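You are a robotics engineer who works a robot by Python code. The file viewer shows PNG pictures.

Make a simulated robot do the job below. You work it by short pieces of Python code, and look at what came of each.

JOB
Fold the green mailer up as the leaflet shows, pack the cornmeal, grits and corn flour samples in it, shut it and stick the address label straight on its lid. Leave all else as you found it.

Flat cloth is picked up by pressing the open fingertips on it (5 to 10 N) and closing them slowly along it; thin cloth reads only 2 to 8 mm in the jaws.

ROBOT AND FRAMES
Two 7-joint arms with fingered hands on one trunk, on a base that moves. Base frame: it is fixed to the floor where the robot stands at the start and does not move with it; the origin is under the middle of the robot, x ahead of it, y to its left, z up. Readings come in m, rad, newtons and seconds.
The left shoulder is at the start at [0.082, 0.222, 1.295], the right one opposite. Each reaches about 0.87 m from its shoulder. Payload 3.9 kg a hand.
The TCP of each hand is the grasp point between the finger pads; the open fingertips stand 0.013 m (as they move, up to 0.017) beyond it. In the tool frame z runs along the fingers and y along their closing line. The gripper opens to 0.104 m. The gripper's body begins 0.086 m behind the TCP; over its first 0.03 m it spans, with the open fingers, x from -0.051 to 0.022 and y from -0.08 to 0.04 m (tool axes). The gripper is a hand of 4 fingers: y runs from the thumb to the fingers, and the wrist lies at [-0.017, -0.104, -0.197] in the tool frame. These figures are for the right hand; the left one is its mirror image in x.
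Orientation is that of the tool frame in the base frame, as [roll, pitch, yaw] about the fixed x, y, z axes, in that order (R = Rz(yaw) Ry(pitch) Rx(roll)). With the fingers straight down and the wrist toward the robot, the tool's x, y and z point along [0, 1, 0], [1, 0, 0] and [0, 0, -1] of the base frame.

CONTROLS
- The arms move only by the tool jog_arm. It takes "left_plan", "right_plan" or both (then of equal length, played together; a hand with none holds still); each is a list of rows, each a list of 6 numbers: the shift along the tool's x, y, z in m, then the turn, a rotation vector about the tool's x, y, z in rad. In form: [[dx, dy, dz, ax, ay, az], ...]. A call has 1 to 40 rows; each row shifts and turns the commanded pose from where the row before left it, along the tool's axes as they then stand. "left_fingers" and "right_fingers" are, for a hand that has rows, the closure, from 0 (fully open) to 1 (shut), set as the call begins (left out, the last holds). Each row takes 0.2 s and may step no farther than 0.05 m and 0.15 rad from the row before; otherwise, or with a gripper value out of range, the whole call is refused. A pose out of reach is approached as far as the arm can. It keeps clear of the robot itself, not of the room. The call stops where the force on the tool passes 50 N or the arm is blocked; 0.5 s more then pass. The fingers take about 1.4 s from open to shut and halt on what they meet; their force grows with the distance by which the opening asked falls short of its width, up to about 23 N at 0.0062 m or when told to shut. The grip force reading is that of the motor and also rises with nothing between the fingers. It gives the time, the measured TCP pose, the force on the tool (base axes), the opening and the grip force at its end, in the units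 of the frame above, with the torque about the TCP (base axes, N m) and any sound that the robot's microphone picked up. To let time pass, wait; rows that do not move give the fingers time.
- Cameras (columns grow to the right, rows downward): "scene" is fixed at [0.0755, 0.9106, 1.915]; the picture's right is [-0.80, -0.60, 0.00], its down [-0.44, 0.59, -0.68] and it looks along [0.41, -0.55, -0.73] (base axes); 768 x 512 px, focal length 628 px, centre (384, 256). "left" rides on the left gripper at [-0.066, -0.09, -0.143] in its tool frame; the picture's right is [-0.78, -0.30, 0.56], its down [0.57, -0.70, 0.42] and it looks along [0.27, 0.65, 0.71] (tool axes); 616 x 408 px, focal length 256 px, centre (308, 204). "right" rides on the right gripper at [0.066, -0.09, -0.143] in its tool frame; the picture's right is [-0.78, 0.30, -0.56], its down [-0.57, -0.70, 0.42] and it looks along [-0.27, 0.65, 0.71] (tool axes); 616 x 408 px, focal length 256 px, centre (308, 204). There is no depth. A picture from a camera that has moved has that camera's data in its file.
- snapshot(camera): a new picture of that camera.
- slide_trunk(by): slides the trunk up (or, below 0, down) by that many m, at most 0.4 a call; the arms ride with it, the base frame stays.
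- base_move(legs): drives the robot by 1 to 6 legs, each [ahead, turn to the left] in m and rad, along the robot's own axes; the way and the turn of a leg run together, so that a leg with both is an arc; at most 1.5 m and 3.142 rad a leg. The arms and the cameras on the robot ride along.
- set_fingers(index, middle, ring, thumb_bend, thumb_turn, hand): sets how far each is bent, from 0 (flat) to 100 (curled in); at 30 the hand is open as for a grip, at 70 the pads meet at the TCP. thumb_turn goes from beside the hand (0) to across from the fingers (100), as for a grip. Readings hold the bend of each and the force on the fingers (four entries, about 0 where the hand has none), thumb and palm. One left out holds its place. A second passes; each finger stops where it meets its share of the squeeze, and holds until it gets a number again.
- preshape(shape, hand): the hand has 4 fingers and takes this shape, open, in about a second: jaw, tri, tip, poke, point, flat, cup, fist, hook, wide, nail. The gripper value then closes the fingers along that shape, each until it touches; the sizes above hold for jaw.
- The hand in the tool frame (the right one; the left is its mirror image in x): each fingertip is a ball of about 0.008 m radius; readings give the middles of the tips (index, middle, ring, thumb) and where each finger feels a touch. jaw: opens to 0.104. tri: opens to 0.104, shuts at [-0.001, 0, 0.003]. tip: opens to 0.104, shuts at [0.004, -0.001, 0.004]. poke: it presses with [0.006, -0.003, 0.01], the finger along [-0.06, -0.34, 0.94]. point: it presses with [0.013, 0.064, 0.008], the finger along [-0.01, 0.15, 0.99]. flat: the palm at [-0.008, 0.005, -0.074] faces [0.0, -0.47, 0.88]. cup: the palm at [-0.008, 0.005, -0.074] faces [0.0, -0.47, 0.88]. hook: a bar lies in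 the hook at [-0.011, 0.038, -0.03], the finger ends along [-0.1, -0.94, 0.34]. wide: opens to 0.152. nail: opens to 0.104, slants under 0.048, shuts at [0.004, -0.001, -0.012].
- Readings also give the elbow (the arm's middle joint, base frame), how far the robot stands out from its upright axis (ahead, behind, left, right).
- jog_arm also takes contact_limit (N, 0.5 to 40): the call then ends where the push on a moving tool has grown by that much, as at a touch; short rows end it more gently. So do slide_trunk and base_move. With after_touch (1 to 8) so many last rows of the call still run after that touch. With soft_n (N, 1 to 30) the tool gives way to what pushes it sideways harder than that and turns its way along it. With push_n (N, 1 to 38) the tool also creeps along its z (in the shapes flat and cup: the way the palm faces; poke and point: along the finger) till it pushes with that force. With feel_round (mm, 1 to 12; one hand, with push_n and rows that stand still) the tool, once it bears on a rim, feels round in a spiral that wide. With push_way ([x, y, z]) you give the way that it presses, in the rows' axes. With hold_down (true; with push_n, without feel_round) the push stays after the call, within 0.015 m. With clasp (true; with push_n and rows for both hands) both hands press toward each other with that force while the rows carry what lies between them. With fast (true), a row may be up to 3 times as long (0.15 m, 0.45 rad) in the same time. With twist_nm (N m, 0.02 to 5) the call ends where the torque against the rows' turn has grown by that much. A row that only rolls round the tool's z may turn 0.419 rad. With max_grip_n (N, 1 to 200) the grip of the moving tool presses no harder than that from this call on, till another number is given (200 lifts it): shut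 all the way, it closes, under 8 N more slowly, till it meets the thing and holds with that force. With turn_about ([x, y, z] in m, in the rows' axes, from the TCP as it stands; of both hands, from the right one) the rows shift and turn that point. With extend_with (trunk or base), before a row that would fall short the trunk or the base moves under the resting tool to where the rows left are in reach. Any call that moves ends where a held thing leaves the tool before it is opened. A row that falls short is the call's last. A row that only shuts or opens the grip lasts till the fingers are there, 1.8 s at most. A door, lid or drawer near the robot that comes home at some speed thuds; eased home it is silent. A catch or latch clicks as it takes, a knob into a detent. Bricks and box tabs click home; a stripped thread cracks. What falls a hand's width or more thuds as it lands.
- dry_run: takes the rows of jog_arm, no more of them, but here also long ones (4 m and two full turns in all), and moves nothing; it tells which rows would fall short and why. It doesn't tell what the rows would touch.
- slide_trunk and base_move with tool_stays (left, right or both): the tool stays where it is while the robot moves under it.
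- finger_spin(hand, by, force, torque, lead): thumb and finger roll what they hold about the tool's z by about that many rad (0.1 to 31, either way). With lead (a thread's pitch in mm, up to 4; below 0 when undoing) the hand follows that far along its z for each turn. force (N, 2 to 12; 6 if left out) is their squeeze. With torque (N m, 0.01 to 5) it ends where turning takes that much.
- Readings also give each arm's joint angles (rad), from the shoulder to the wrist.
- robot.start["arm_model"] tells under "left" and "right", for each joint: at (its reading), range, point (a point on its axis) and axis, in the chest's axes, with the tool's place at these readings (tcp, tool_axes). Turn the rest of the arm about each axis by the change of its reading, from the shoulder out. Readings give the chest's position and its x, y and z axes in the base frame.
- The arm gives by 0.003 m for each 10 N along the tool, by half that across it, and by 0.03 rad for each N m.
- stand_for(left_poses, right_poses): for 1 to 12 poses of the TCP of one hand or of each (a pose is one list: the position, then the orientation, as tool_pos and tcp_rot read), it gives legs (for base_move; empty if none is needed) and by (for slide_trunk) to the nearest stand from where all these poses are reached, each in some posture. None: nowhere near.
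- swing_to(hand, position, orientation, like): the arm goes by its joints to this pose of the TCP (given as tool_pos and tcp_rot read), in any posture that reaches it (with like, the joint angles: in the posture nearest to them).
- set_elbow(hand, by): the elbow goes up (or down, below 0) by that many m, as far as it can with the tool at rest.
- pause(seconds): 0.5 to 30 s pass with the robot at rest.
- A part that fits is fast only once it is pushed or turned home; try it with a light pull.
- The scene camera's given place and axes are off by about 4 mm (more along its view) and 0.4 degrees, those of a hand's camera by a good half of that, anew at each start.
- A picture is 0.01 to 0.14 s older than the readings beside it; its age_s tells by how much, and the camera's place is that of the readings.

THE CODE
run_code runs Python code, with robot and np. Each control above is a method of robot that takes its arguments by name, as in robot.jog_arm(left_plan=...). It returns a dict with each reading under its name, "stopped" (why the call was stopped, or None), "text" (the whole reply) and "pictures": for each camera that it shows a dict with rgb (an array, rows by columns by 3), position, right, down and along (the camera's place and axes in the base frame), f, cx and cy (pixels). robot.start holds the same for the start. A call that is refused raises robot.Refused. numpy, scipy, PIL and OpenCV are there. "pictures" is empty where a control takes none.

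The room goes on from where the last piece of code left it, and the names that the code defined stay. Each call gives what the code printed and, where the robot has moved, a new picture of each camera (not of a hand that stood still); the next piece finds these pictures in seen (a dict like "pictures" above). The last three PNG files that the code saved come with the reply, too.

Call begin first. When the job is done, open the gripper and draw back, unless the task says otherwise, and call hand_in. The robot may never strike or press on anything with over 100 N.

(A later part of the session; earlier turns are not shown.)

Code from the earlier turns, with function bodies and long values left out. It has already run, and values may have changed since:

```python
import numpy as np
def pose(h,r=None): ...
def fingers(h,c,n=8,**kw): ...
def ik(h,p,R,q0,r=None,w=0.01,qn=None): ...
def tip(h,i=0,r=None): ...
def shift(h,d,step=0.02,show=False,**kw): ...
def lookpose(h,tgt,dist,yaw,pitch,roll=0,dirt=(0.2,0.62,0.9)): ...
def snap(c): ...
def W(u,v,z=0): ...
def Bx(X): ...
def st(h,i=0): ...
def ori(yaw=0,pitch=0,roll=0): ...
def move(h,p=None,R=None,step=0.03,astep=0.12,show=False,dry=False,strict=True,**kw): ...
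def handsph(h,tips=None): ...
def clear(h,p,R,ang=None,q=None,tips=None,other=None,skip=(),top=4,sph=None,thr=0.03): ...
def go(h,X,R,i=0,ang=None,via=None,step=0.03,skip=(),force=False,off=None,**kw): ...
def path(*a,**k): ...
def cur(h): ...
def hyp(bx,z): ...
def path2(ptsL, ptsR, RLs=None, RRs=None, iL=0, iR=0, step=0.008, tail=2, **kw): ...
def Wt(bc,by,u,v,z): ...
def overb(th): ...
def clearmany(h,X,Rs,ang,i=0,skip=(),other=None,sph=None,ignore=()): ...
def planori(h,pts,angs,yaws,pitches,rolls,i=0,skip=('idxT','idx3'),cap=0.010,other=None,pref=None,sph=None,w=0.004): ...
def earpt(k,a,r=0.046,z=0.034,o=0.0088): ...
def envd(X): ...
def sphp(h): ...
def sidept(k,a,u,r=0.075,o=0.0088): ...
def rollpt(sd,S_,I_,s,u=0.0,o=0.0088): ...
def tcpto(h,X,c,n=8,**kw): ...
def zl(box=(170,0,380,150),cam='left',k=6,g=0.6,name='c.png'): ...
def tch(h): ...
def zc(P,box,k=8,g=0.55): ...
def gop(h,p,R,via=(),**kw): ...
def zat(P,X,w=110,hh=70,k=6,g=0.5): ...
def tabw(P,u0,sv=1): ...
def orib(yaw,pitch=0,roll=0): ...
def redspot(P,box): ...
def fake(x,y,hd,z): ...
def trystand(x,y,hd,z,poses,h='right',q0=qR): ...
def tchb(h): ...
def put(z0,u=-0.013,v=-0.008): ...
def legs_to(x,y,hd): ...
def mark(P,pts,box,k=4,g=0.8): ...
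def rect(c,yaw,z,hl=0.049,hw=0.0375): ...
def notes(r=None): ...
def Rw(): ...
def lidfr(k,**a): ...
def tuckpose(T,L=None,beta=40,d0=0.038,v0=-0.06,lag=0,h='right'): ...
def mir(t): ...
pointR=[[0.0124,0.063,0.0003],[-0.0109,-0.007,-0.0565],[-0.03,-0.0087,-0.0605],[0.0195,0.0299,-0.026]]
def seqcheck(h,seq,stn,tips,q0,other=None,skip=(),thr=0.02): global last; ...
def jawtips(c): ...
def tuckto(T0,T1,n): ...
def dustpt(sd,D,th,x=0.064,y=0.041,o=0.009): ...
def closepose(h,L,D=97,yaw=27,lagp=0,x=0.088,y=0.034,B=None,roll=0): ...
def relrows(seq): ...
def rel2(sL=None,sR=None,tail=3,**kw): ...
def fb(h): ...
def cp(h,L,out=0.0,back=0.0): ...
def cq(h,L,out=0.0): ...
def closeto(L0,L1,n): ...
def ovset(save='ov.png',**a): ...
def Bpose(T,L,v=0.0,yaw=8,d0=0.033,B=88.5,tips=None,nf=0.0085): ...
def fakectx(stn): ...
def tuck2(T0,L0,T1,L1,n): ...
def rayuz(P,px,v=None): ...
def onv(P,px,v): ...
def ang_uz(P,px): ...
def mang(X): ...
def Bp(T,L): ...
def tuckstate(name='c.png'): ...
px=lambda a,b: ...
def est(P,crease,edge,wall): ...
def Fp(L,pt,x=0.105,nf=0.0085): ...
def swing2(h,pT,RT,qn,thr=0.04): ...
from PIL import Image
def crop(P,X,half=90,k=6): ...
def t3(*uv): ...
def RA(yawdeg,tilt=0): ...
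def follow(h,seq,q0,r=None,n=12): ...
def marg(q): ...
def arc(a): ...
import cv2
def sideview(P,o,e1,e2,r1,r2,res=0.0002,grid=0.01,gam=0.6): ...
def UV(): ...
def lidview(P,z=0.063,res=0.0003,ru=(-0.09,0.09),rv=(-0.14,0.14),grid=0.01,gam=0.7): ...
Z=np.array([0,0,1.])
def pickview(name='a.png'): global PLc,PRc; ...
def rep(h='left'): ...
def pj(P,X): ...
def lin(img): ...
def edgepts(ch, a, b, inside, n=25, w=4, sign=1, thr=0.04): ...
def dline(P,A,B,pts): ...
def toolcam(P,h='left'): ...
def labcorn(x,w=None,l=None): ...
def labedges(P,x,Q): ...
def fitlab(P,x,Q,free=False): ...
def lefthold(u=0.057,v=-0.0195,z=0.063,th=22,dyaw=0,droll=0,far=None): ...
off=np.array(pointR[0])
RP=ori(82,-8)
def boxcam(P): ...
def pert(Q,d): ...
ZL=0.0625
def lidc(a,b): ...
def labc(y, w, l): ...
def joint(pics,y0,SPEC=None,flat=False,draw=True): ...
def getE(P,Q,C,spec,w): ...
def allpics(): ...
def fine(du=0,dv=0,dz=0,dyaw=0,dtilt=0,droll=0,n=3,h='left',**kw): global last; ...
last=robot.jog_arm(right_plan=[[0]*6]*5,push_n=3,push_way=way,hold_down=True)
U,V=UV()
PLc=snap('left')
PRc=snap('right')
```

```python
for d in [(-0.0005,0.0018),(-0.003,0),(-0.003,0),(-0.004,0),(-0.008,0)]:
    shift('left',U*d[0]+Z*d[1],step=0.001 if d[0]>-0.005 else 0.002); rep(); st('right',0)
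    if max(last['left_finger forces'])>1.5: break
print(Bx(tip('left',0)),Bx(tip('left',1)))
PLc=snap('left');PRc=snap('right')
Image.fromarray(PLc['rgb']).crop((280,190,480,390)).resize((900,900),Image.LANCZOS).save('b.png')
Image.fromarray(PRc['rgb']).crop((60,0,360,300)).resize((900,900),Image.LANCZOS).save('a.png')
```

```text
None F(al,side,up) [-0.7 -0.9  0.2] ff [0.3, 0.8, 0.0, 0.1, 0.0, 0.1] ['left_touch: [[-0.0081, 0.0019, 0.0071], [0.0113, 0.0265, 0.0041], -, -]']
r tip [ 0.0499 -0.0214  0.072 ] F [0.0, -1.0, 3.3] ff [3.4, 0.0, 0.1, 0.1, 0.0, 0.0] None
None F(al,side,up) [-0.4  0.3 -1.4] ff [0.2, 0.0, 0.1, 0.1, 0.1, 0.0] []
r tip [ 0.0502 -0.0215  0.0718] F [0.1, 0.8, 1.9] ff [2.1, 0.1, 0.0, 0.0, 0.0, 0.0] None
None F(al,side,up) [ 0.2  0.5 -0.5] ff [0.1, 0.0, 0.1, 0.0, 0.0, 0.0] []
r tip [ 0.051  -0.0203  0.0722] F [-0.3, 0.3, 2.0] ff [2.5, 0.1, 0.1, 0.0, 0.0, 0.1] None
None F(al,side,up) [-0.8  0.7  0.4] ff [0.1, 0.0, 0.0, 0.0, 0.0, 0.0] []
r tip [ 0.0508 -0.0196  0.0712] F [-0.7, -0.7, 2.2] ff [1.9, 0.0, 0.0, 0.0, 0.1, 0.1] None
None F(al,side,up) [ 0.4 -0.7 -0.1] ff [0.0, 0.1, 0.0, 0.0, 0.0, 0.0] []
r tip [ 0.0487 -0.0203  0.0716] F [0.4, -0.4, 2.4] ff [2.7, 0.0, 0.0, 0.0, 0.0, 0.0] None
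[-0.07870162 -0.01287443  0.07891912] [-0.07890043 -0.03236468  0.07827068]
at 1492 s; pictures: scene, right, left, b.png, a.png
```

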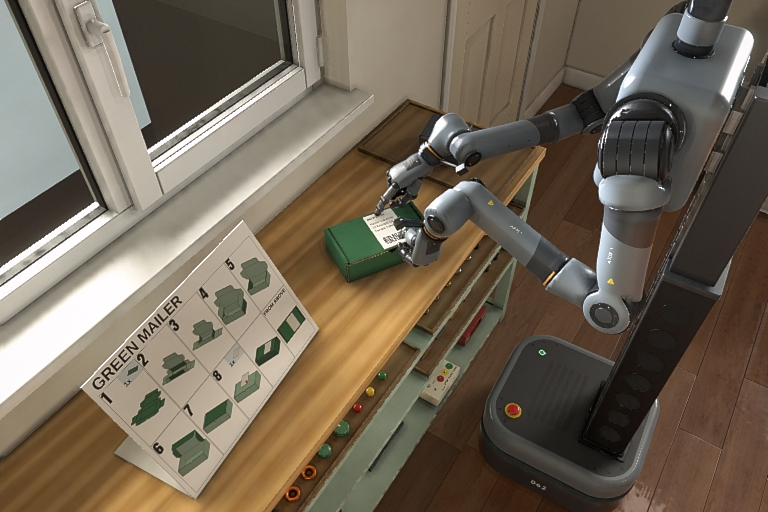

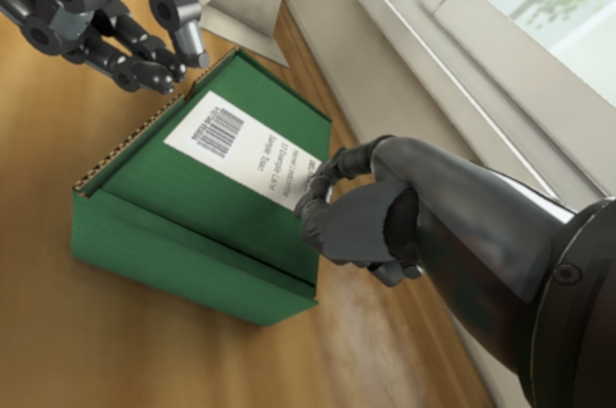

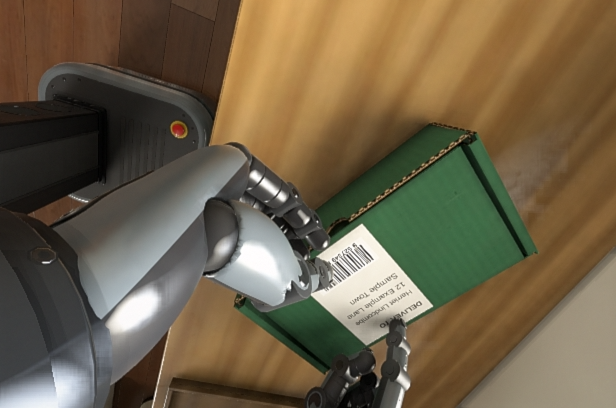

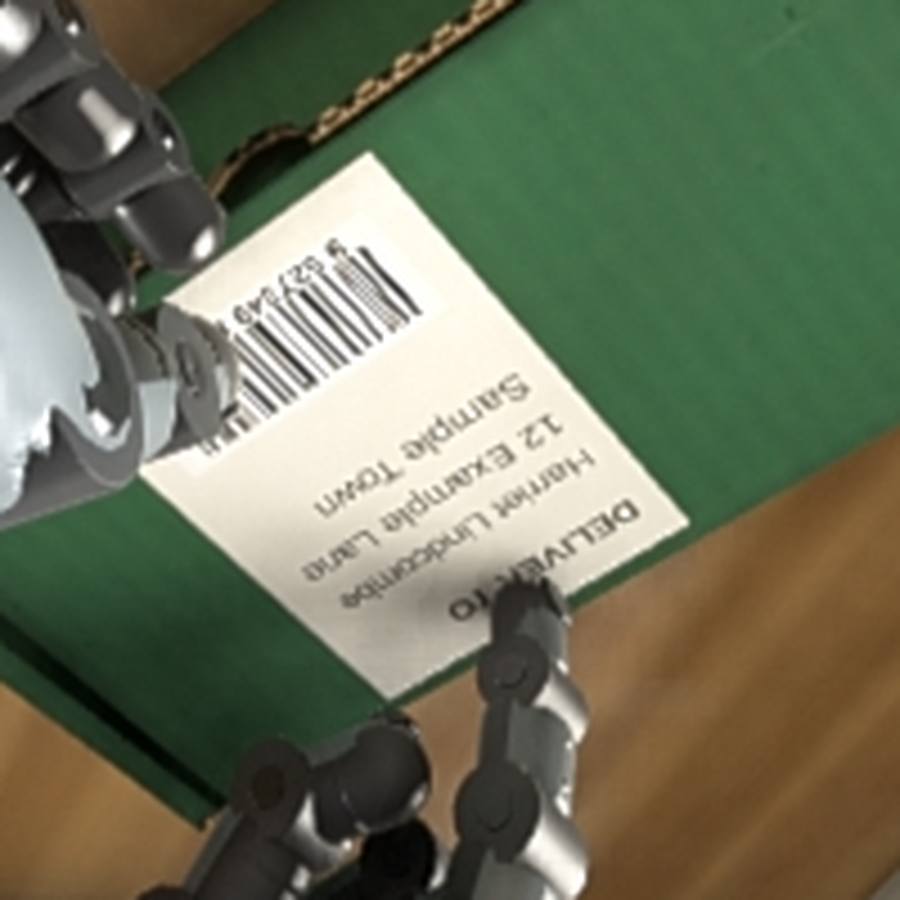

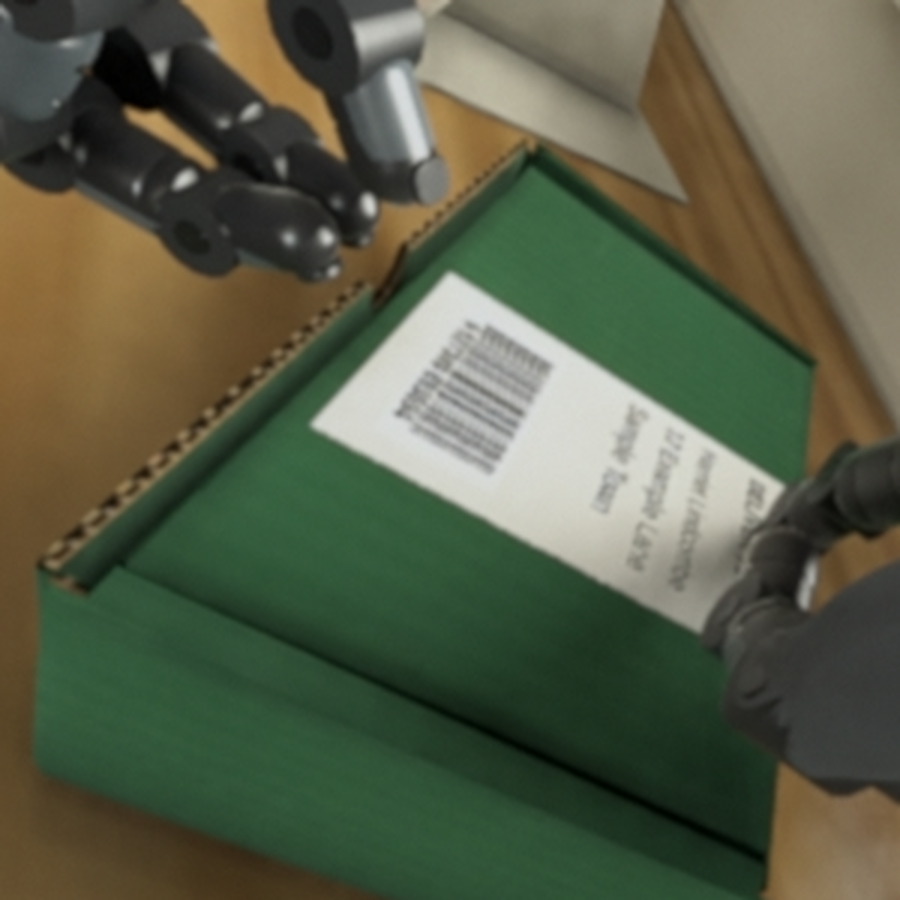

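```python
shift('right',Z*0.006,step=0.002); st('right',0)
go('right',W(0.062,-0.125,0.125),RP,i=0,via=[W(0.05,-0.025,0.11)],force=True)
shift('left',-U*0.02+Z*0.01+V*0.0,step=0.01)
PLc=snap('left');PRc=snap('right')
Image.fromarray(np.vstack([lidview(PLc),lidview(PRc)])).save('a.png')
SF={'left':([(0,1,.05,.95,'g'),(1,2,.03,.38,'gr'),(1,2,.8,.97,'gr'),(2,3,.03,.35,'g'),(0,3,.03,.42,'gc')],
            [(0,1,.04,.96,'b'),(1,2,.04,.96,'b'),(2,3,.04,.85,'b'),(3,0,.4,.96,'b')]),
    'right':([(0,1,.1,.95,'g'),(1,2,.03,.3,'gr'),(1,2,.8,.97,'gr'),(0,3,.65,.95,'g'),(2,3,.04,.4,'g')],
             [(0,1,.04,.96,'b'),(1,2,.04,.96,'b'),(2,3,.04,.96,'b'),(3,0,.04,.96,'b')])}
xf=joint([('left',PLc),('right',PRc)],np.array([0.0575,-0.019,ZL+0.0005,0,0,0]),SPEC=[SF['left'],SF['right']])
print('centre',(labc(xf[:6],xf[6],xf[7]).mean(0)*1e3).round(1))
```

```text
r tip [ 0.0509 -0.0217  0.0736] F [-1.0, 0.1, -0.6] ff [0.0, 0.1, 0.0, 0.0, 0.0, 0.0] None
far edge u,v,z-lid mm [ 57.6 -19.8   1.5] yaw,tilt,roll [ 0.33 -0.71 -0.06] w,l [ 76.6 115.5] lid [127.7 210.2]
 sd [0.4 0.2 0.2] [0.15 0.2  0.21] [0.5 0.6 0.3 0.4] rms 0.36 cam [(array([2.9, 2.5, 1.3]), array([-0.22,  1.1 , -0.27])), (array([1.4, 2. , 3.5]), array([-0.45,  1.41, -0.4 ]))] [-0.09  0.59]
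centre [ -0.1 -20.1  63.3]
at 1496 s; pictures: scene, right, left, a.png, j.png
```

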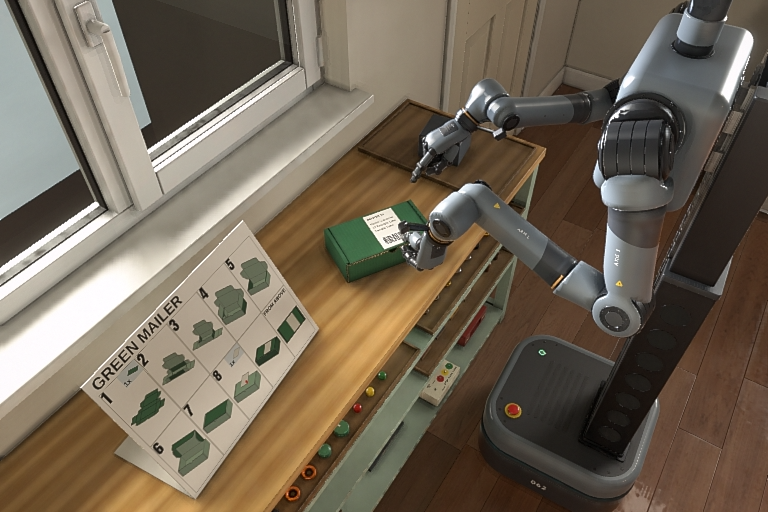

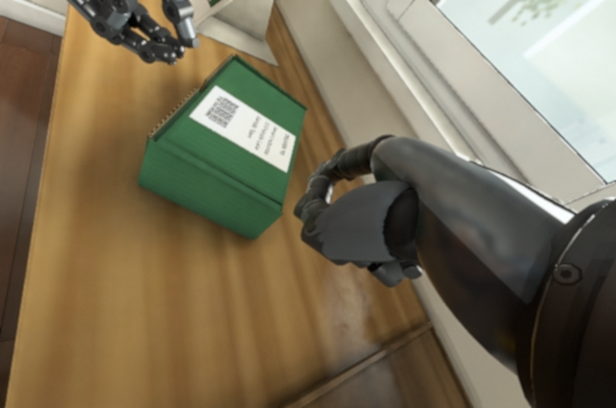

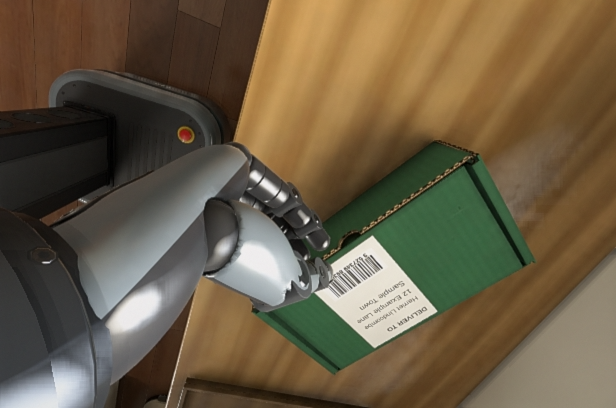

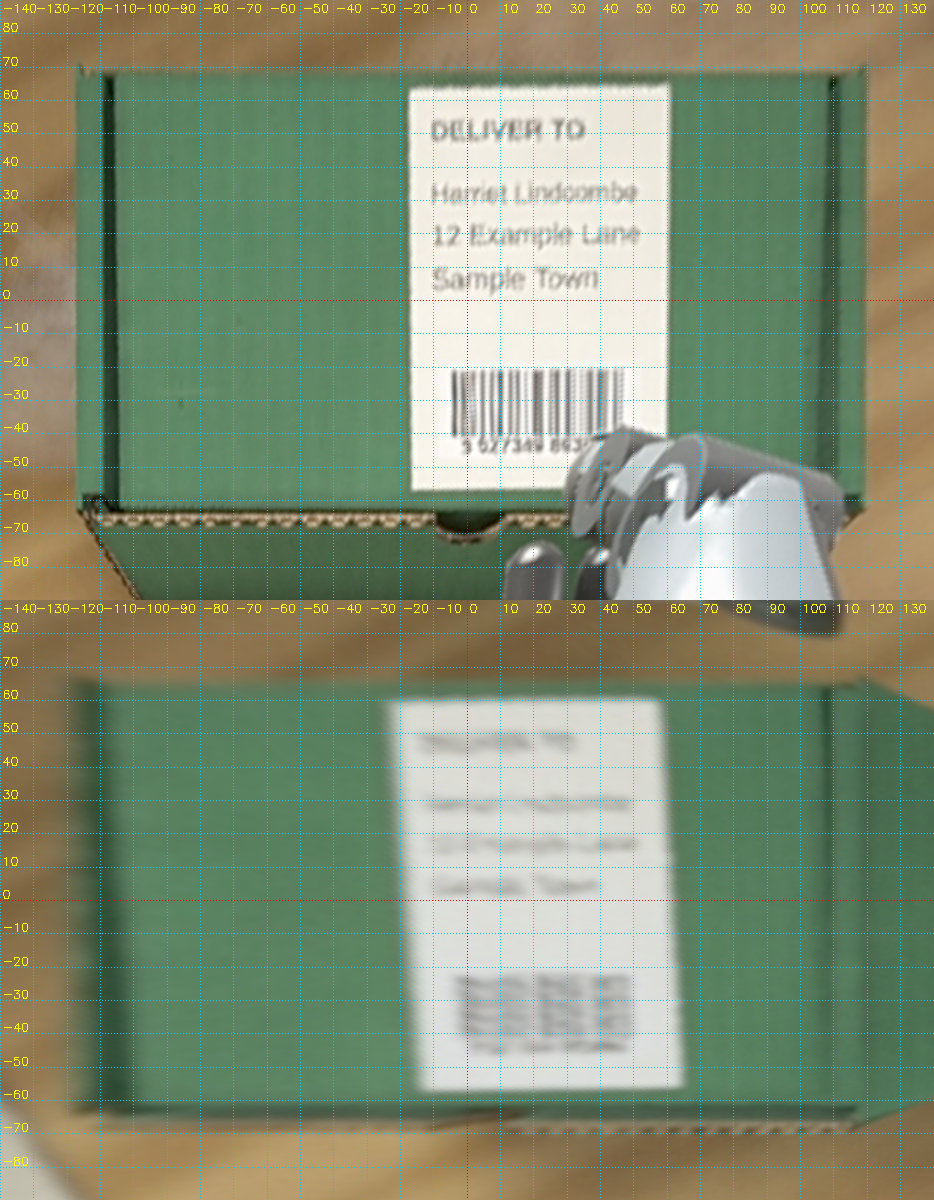

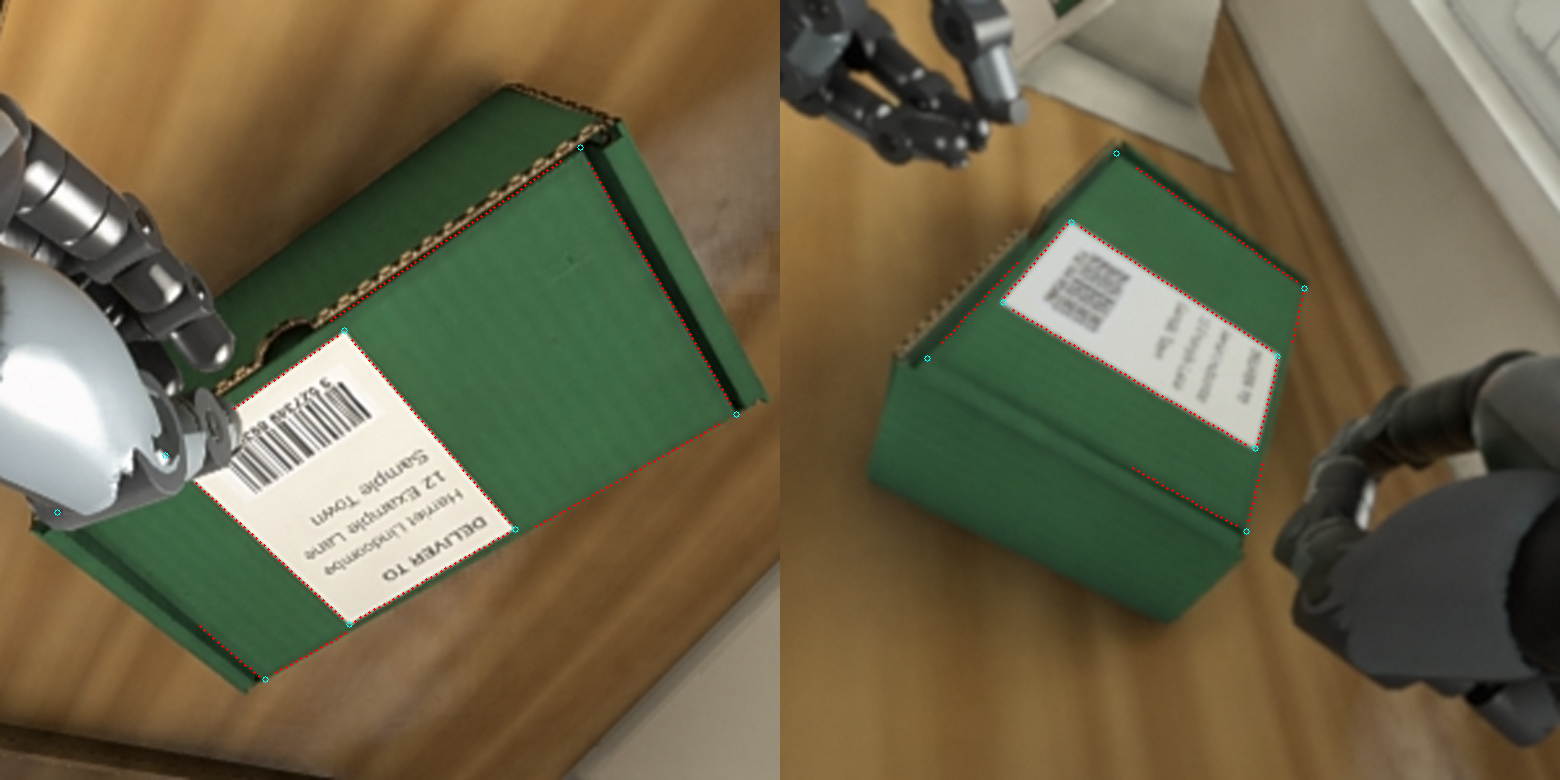

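```python
fingers('left',0.8,max_grip_n=200)
shift('left',-U*0.01,step=0.01)
shift('left',Z*0.08+U*0.03,step=0.02); print(last['stopped'],last['left_joint angles'])
for yaw,pit in [(-20,-5),(-35,-5),(-50,-5),(-35,-20)]:
    pl,Rl=lookpose('left',W(0,-0.0,0.063),0.3,yaw,pit)
    q,e1,e2=ik('left',pl,Rl,np.array([0.3,0.7,-0.4,2.0,0.5,-1.2,0.8]))
    print(yaw,pit,pl.round(3),Bx(pl).round(3),q.round(2),round(e1,4),clear('left',pl,Rl,q=q,other=cur('right')))
```

```text
None [-0.216, 0.239, -0.138, 2.37, 0.347, -1.658, 2.84]
-20 -5 [0.745 0.208 0.956] [-0.04   0.142  0.156] [ 0.31  0.76 -0.04  1.56  1.3  -1.31 -0.81] 0.0 
-35 -5 [0.782 0.195 0.956] [-0.001  0.148  0.156] [ 0.56  0.67 -0.08  1.23  1.34 -1.48 -1.12] 0.0001 
-50 -5 [0.814 0.174 0.956] [0.037 0.143 0.156] [ 0.86  0.57 -0.14  0.79  1.32 -1.61 -1.46] 0.0001 
-35 -20 [0.772 0.214 0.931] [-0.019  0.16   0.131] [ 0.54  0.6   0.15  1.03  1.44 -1.53 -1.39] 0.0001
at 1500 s; pictures: scene, left
```

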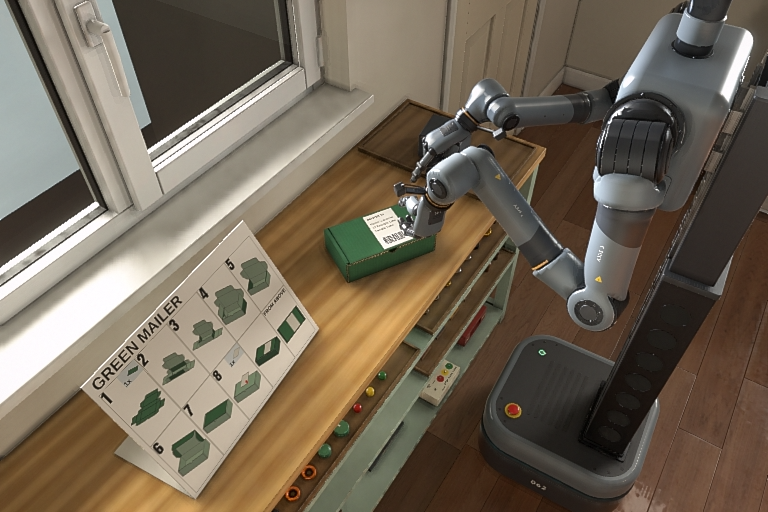

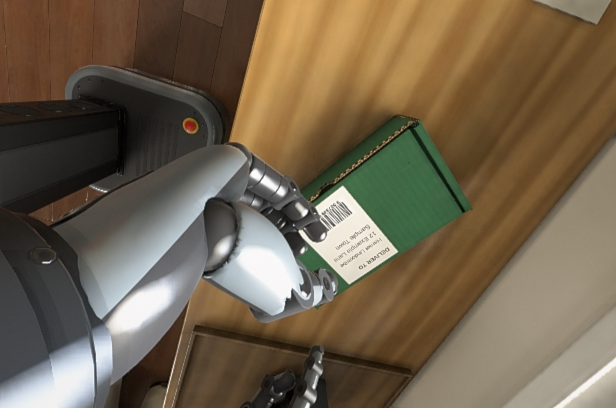

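```python
pl,Rl=lookpose('left',W(0,-0.0,0.063),0.3,-20,-5)
swing2('left',pl+np.array([-0.02,-0.02,0.03]),Rl,np.array([0.4,0.7,-0.4,1.8,0.9,-1.3,0.0]))
print(last['stopped'],last['left_joint angles'],last['left_elbow'],Bx(pose('left')[0]))
PLc=snap('left')
Image.fromarray(lidview(PLc)).save('a.png')
```

```text
[-0.22  0.24 -0.14  2.37  0.35 -1.66  2.84] -> [ 0.24  0.8  -0.02  1.73  1.32 -1.32 -0.69] 0.0
[ 0.24  0.79 -0.01  1.73  1.31 -1.34 -0.7 ]
None [0.243, 0.794, -0.012, 1.73, 1.307, -1.337, -0.696] [0.3097, 0.2395, 1.1051] [-0.04922548  0.1155365   0.1864    ]
at 1504 s; pictures: scene, left, a.png
```

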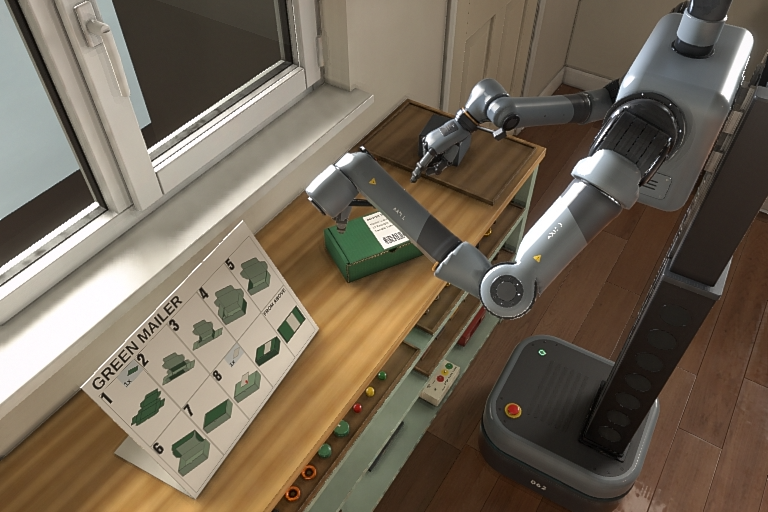

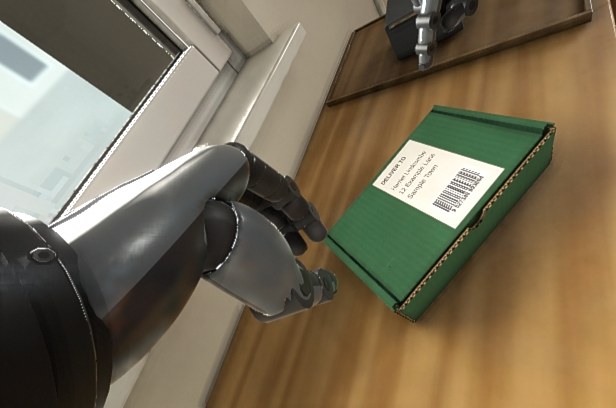

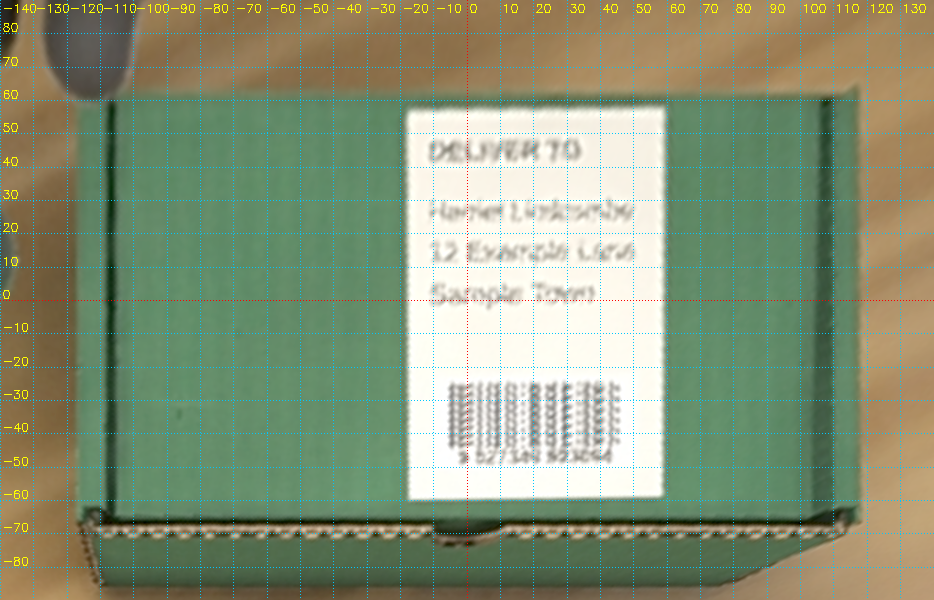

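```python
def zs(u): return 0.0695+ (u/0.05)*0.0015
def dab(u,v,N=7,n=5,hov=0.007,show=True):
    global last
    move('right',W(u,v,zs(u)+hov)-RP@off,RP,step=0.015)
    shift('right',-Z*(hov-0.0012),step=0.003)
    p,R=pose('right'); way=[float(a) for a in R.T@(-Z)]
    last=robot.jog_arm(right_plan=[[0]*6]*n,push_n=N,push_way=way)
    t=Bx(tip('right',0)); F=last['right_finger forces']; s=last['stopped']
    if show: print(np.round(t*1e3,1),F[0],max(F[1:]),last['right_wrist_force'],s,[l for l in last['text'].split('\n') if 'sound' in l or 'click' in l])
    shift('right',Z*(zs(u)+hov-t[2]+0.001),step=0.004)
    return t,F[0]
print(clear('right',W(-0.05,0.012,0.08)-RP@off,RP,other=cur('left'),sph=handsph('right',pointR)))
go('right',W(0.0,-0.02,0.09),RP,i=0,via=[W(0.02,-0.05,0.115)],force=True)
for u,v in [(0,-0.02),(0.047,0.008),(0.047,-0.048),(-0.046,-0.048),(-0.046,0.008)]:
    dab(u,v)
PLc=snap('left')
Image.fromarray(lidview(PLc)).save('a.png')
```

```text
L-idxT:8 T-idxT:12 F-idxT:15
[  0.5 -18.6  68.7] 6.4 0.1 [-0.2, -1.7, 7.5] None []
[46.5  8.9 71.8] 6.1 0.1 [-0.2, -0.9, 5.8] None []
[ 45.9 -49.5  70.8] 6.3 0.1 [-1.7, -2.5, 6.5] None []
[-46.5 -48.8  68.1] 5.6 0.1 [-1.3, -1.4, 5.4] None []
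[-45.2   8.8  68.2] 5.9 0.0 [-0.7, -1.0, 6.0] None []
at 1528 s; pictures: scene, right, a.png
```

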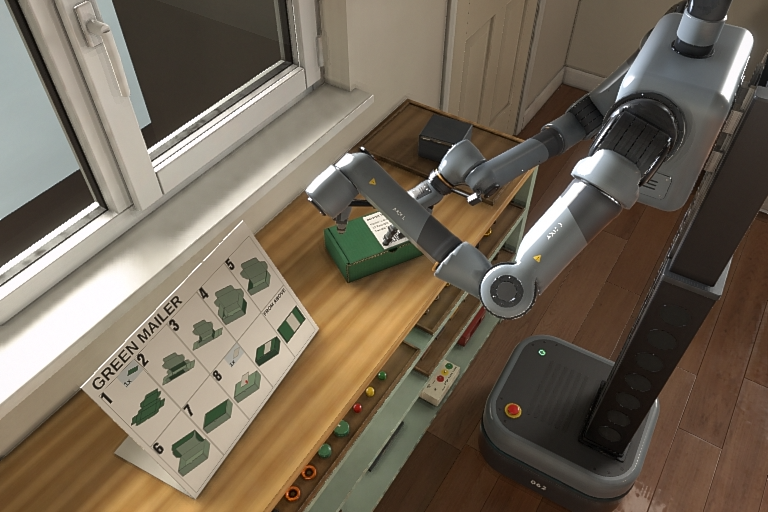

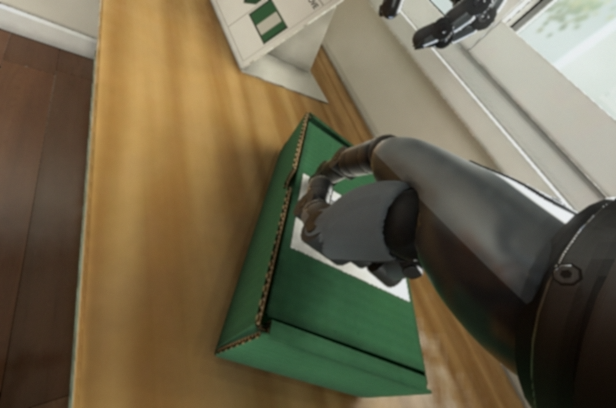

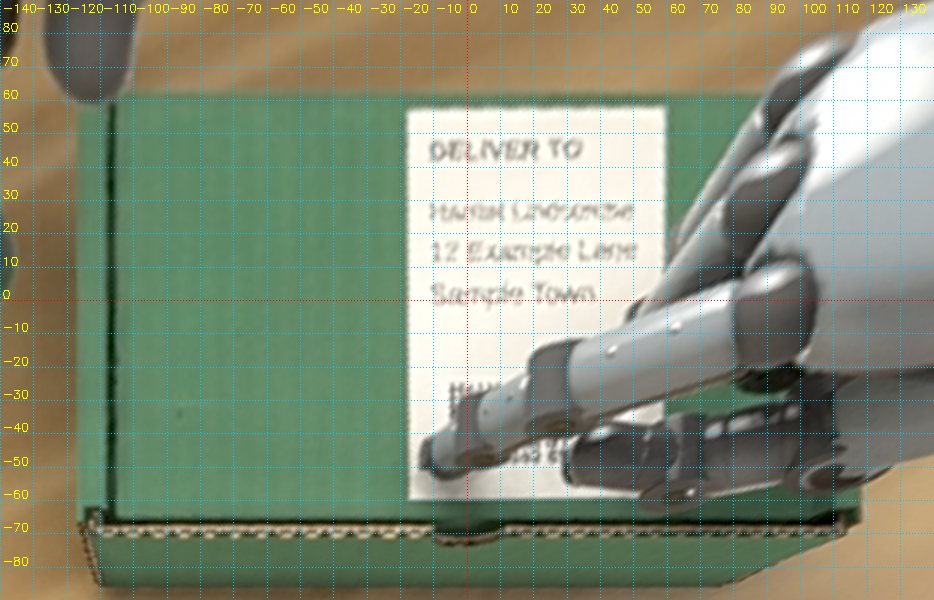

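```python
us=np.linspace(-0.048,0.048,6); vs=np.linspace(0.009,-0.049,4)
for i,u in enumerate(us[:3]):
    for v in (vs if i%2==0 else vs[::-1]):
        t,F=dab(u,v,N=9.5,n=6)
        if t[2]<0.064: raise RuntimeError('lid gives')
PLc=snap('left')
Image.fromarray(lidview(PLc)).save('a.png')
```

```text
[-48.1  12.4  67.7] 8.9 0.1 [-1.2, -3.5, 8.2] None []
[-50.1  -8.8  66. ] 8.6 0.1 [0.0, -2.0, 9.2] None []
[-48.2 -29.6  66.8] 9.7 0.0 [-1.2, -2.3, 9.4] None []
[-46.6 -46.4  67.9] 9.4 0.1 [-0.8, -2.8, 9.2] None []
[-28.9 -49.6  66.3] 10.0 0.1 [-1.1, -4.6, 9.9] None []
[-30.  -29.8  67. ] 9.3 0.1 [-1.2, -2.3, 9.1] None []
[-29.1 -10.   67.6] 9.1 0.1 [-0.2, -3.4, 9.3] None []
[-27.5   8.5  69.2] 8.7 0.1 [-0.5, -2.2, 9.0] None []
[-10.3  10.1  67.4] 8.8 0.1 [-0.4, -2.4, 8.8] None []
[ -8.6 -10.6  68.8] 9.3 0.1 [-0.3, -3.0, 8.7] None []
[-10.7 -28.2  67.9] 8.5 0.1 [-0.7, -4.0, 8.3] None []
[-11.1 -51.1  68.8] 8.4 0.1 [0.6, -2.4, 8.6] None []
at 1579 s; pictures: scene, right, a.png
```

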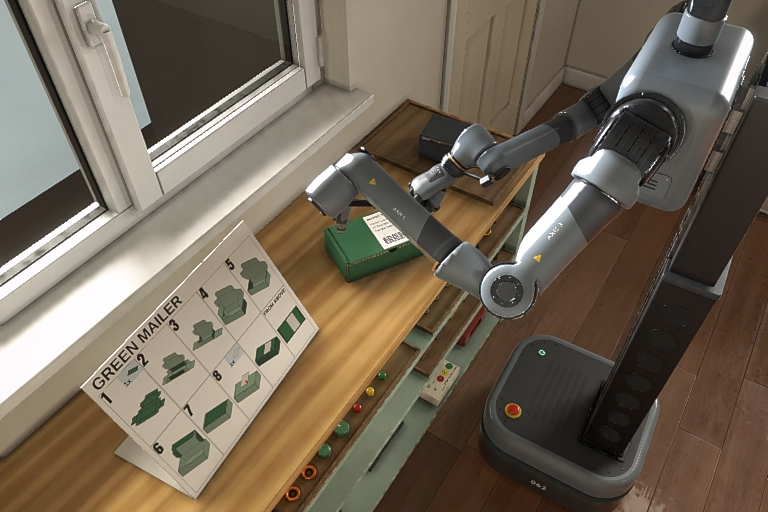

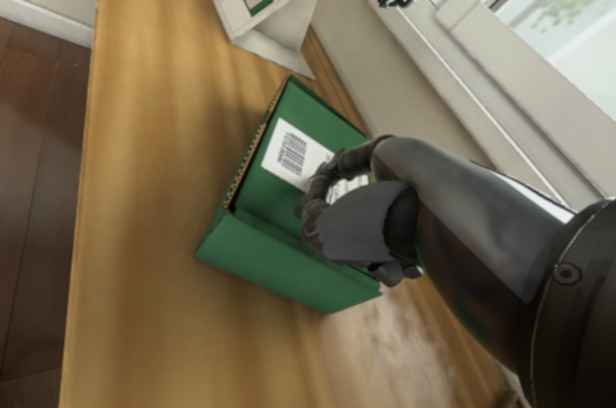

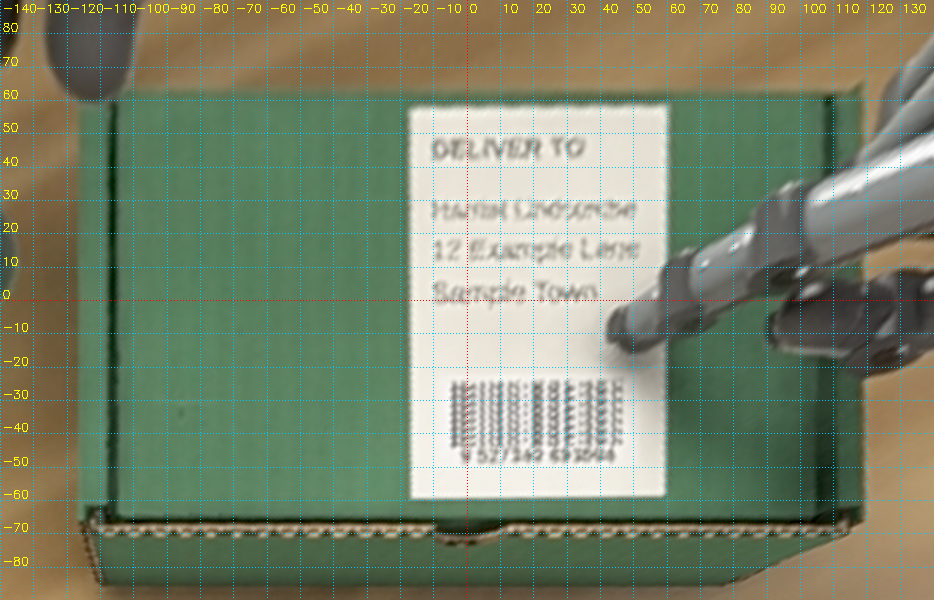

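```python
for i,u in enumerate(us[3:]):
    for v in (vs if i%2==1 else vs[::-1]):
        t,F=dab(u,v,N=9.5,n=6)
        if t[2]<0.064: raise RuntimeError('lid gives')
PLc=snap('left')
Image.fromarray(lidview(PLc)).save('a.png')
```

```text
[  8.8 -48.1  70.6] 9.4 0.1 [-0.3, -1.9, 8.8] None []
[  7.9 -30.6  68.4] 8.3 0.0 [-0.9, -3.8, 8.6] None []
[ 9.4 -8.8 68.6] 8.2 0.1 [-0.8, -2.5, 7.4] None []
[ 8.5 10.1 70.6] 8.3 0.1 [0.4, -2.2, 8.4] None []
[28.2 12.3 70. ] 8.6 0.1 [-1.0, -2.4, 8.4] None []
[27.  -9.4 71.3] 9.8 0.1 [-1.1, -3.2, 9.2] None []
[ 28.4 -29.6  70.2] 9.4 0.1 [0.1, -2.0, 10.1] None []
[ 26.2 -49.1  70.6] 9.6 0.1 [-1.7, -2.8, 9.6] None []
[ 47.1 -47.6  70. ] 8.6 0.1 [-0.6, -2.9, 8.1] None []
[ 46.9 -29.7  70.6] 9.8 0.1 [-0.9, -3.1, 9.3] None []
[ 49.3 -12.   70.4] 8.6 0.1 [0.3, -3.3, 8.5] None []
[47.5  9.8 71.7] 9.2 0.1 [0.2, -3.1, 8.3] None []
at 1627 s; pictures: scene, right, a.png
```

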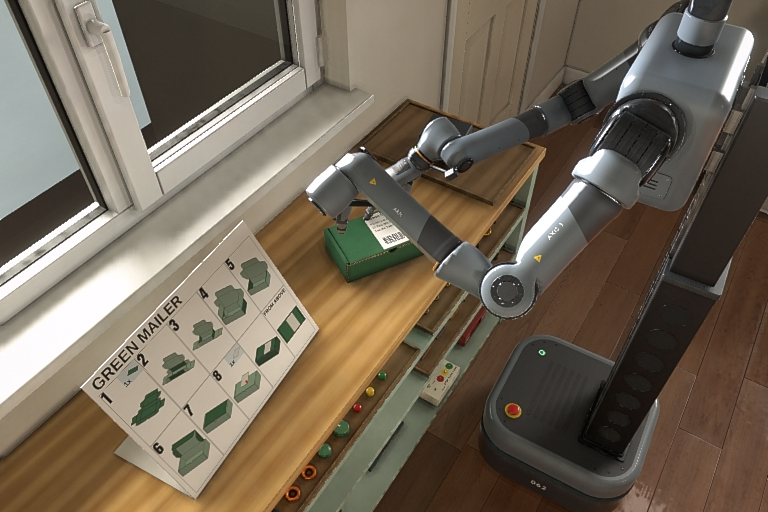

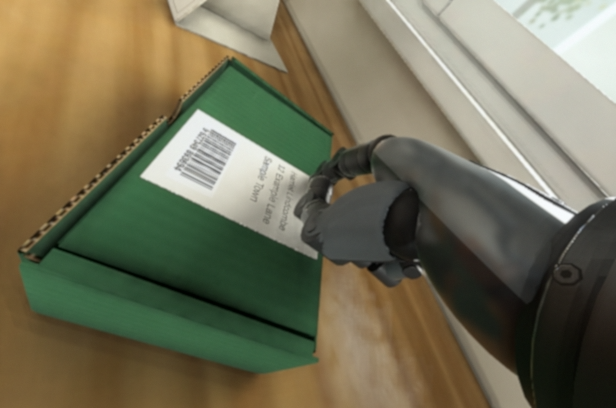

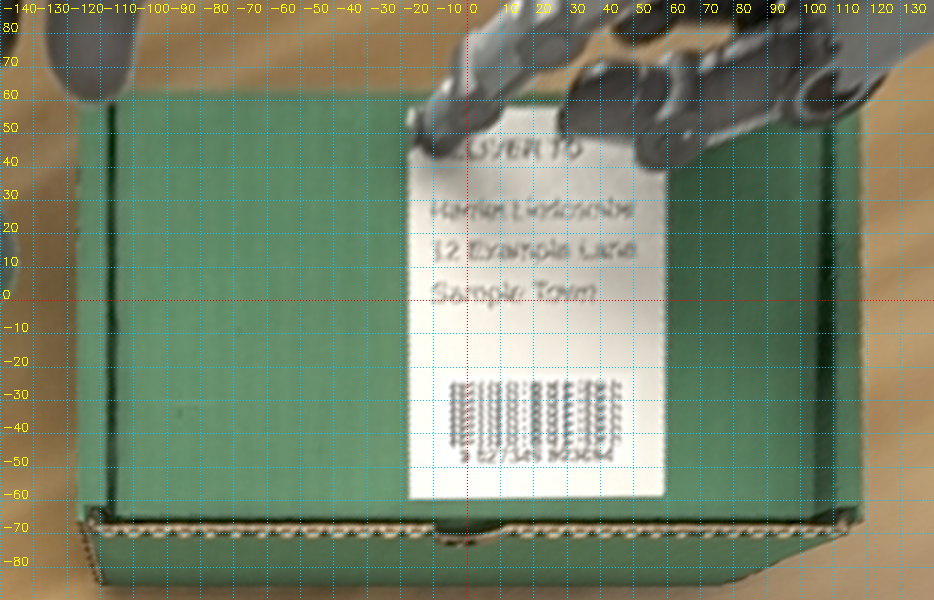

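```python
move('right',W(0.0,-0.035,0.082)-RP@off,RP,step=0.015)
RLh=ori(5,-5); pLh=W(0.0,0.078,0.0785)
print(clear('left',pLh,RLh,other=cur('right')))
gop('left',pLh+Z*0.04,RLh,force=True); gop('left',pLh,RLh,force=True,step=0.008)
print(last['stopped'],last['left_joint angles'],Bx(tip('left',0)),Bx(tip('left',3)))
for k in range(10):
    shift('left',-Z*0.0012,step=0.0012)
    if sum(last['left_finger forces'])>1.5: break
print(last['left_finger forces'],Bx(tip('left',0)),Bx(tip('left',3)))
p,R=pose('left')
last=robot.jog_arm(left_plan=[[0]*6]*6,push_n=7,push_way=[float(a) for a in R.T@(-Z)],hold_down=True)
print(last['stopped'],last['left_finger forces'],last['left_wrist_force'])
PL0=snap('left')
Image.fromarray(lidview(PL0)).save('a.png')
```

```text
L-thT:2 DL-midT:11 IL-midT:14 ML-midT:14
None [0.143, 0.564, -0.225, 1.709, 0.731, -0.977, -0.213] [0.01794898 0.0720054  0.07732008] [-0.01909819  0.07674812  0.0757189 ]
[0.0, 0.1, 0.0, 0.1, 4.1, 0.0] [0.01816914 0.07198378 0.07434609] [-0.01887151  0.07676209  0.07270051]
None [0.1, 0.0, 0.0, 0.0, 6.8, 0.0] [-0.3, 0.4, 7.1]
at 1634 s; pictures: scene, right, left, a.png
```

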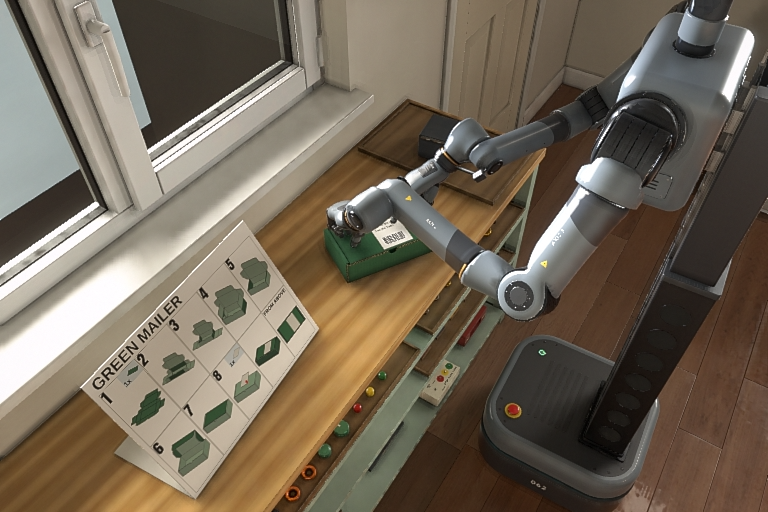

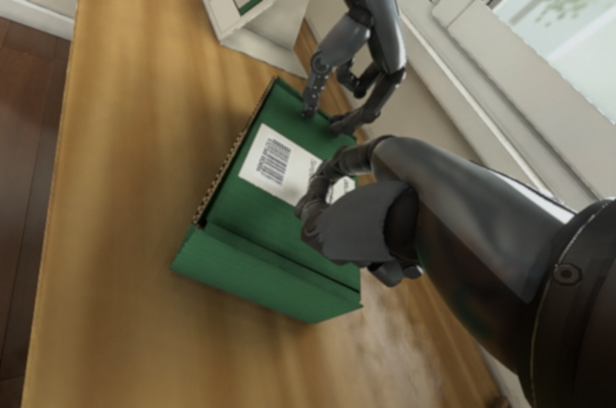

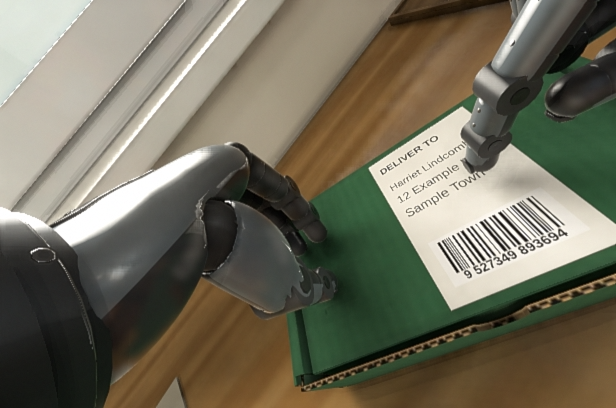

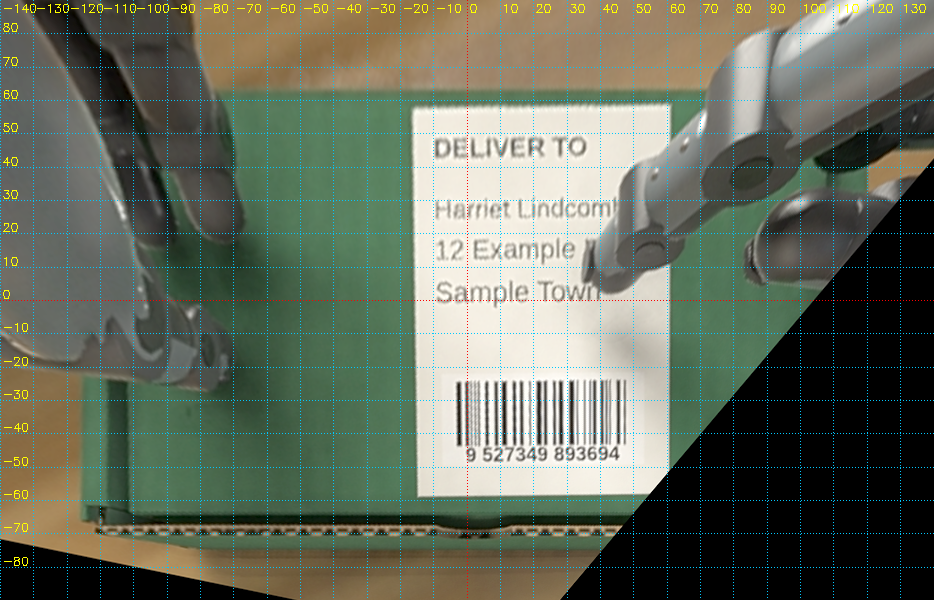

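```python
move('right',W(0.0,-0.035,zs(0)+0.002)-RP@off,RP,step=0.003)
p,R=pose('right'); way=[float(a) for a in R.T@(-Z)]
def rub(d,N=3,step=0.001,pre=0):
    global last
    p,R=pose('right'); n=int(np.ceil(np.linalg.norm(d)/step)); r=[float(a) for a in R.T@d/n]+[0,0,0]
    last=robot.jog_arm(right_plan=[[0]*6]*pre+[r]*n+[[0]*6],push_n=N,push_way=[float(a) for a in R.T@(-Z)])
    st('right',0)
last=robot.jog_arm(right_plan=[[0]*6]*6,push_n=3,push_way=way); st('right',0)
PLa=snap('left')
rub(V*0.003)
PLb=snap('left')
def shiftof(A,B,box):
    a=cv2.cvtColor(A['rgb'],cv2.COLOR_RGB2GRAY)[box[1]:box[3],box[0]:box[2]].astype('f4');b=cv2.cvtColor(B['rgb'],cv2.COLOR_RGB2GRAY)[box[1]:box[3],box[0]:box[2]].astype('f4')
    M=np.eye(2,3,dtype='f4'); _,M=cv2.findTransformECC(a,b,M,cv2.MOTION_TRANSLATION); return M[:,2].round(2)
print('label',shiftof(PLa,PLb,(425,262,490,318)),'box corner',shiftof(PLa,PLb,(285,345,350,400)),'tray',shiftof(PLa,PLb,(380,0,440,40)),'finger',shiftof(PLa,PLb,(470,70,530,120)))
```

```text
r tip [ 0.0011 -0.0344  0.0696] F [0.08, -0.58, 1.54] ff [2.6, 0.0, 0.0, 0.1, 0.1, 0.1] None
r tip [ 0.0001 -0.0326  0.0689] F [-1.0, -1.9, 3.8] ff [3.5, 0.0, 0.0, 0.0, 0.0, 0.0] None
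label [-0.   -1.02] box corner [-0.54 -0.48] tray [-0.22 -0.91] finger [-9.21  1.72]
at 1638 s; pictures: scene, right, left
```

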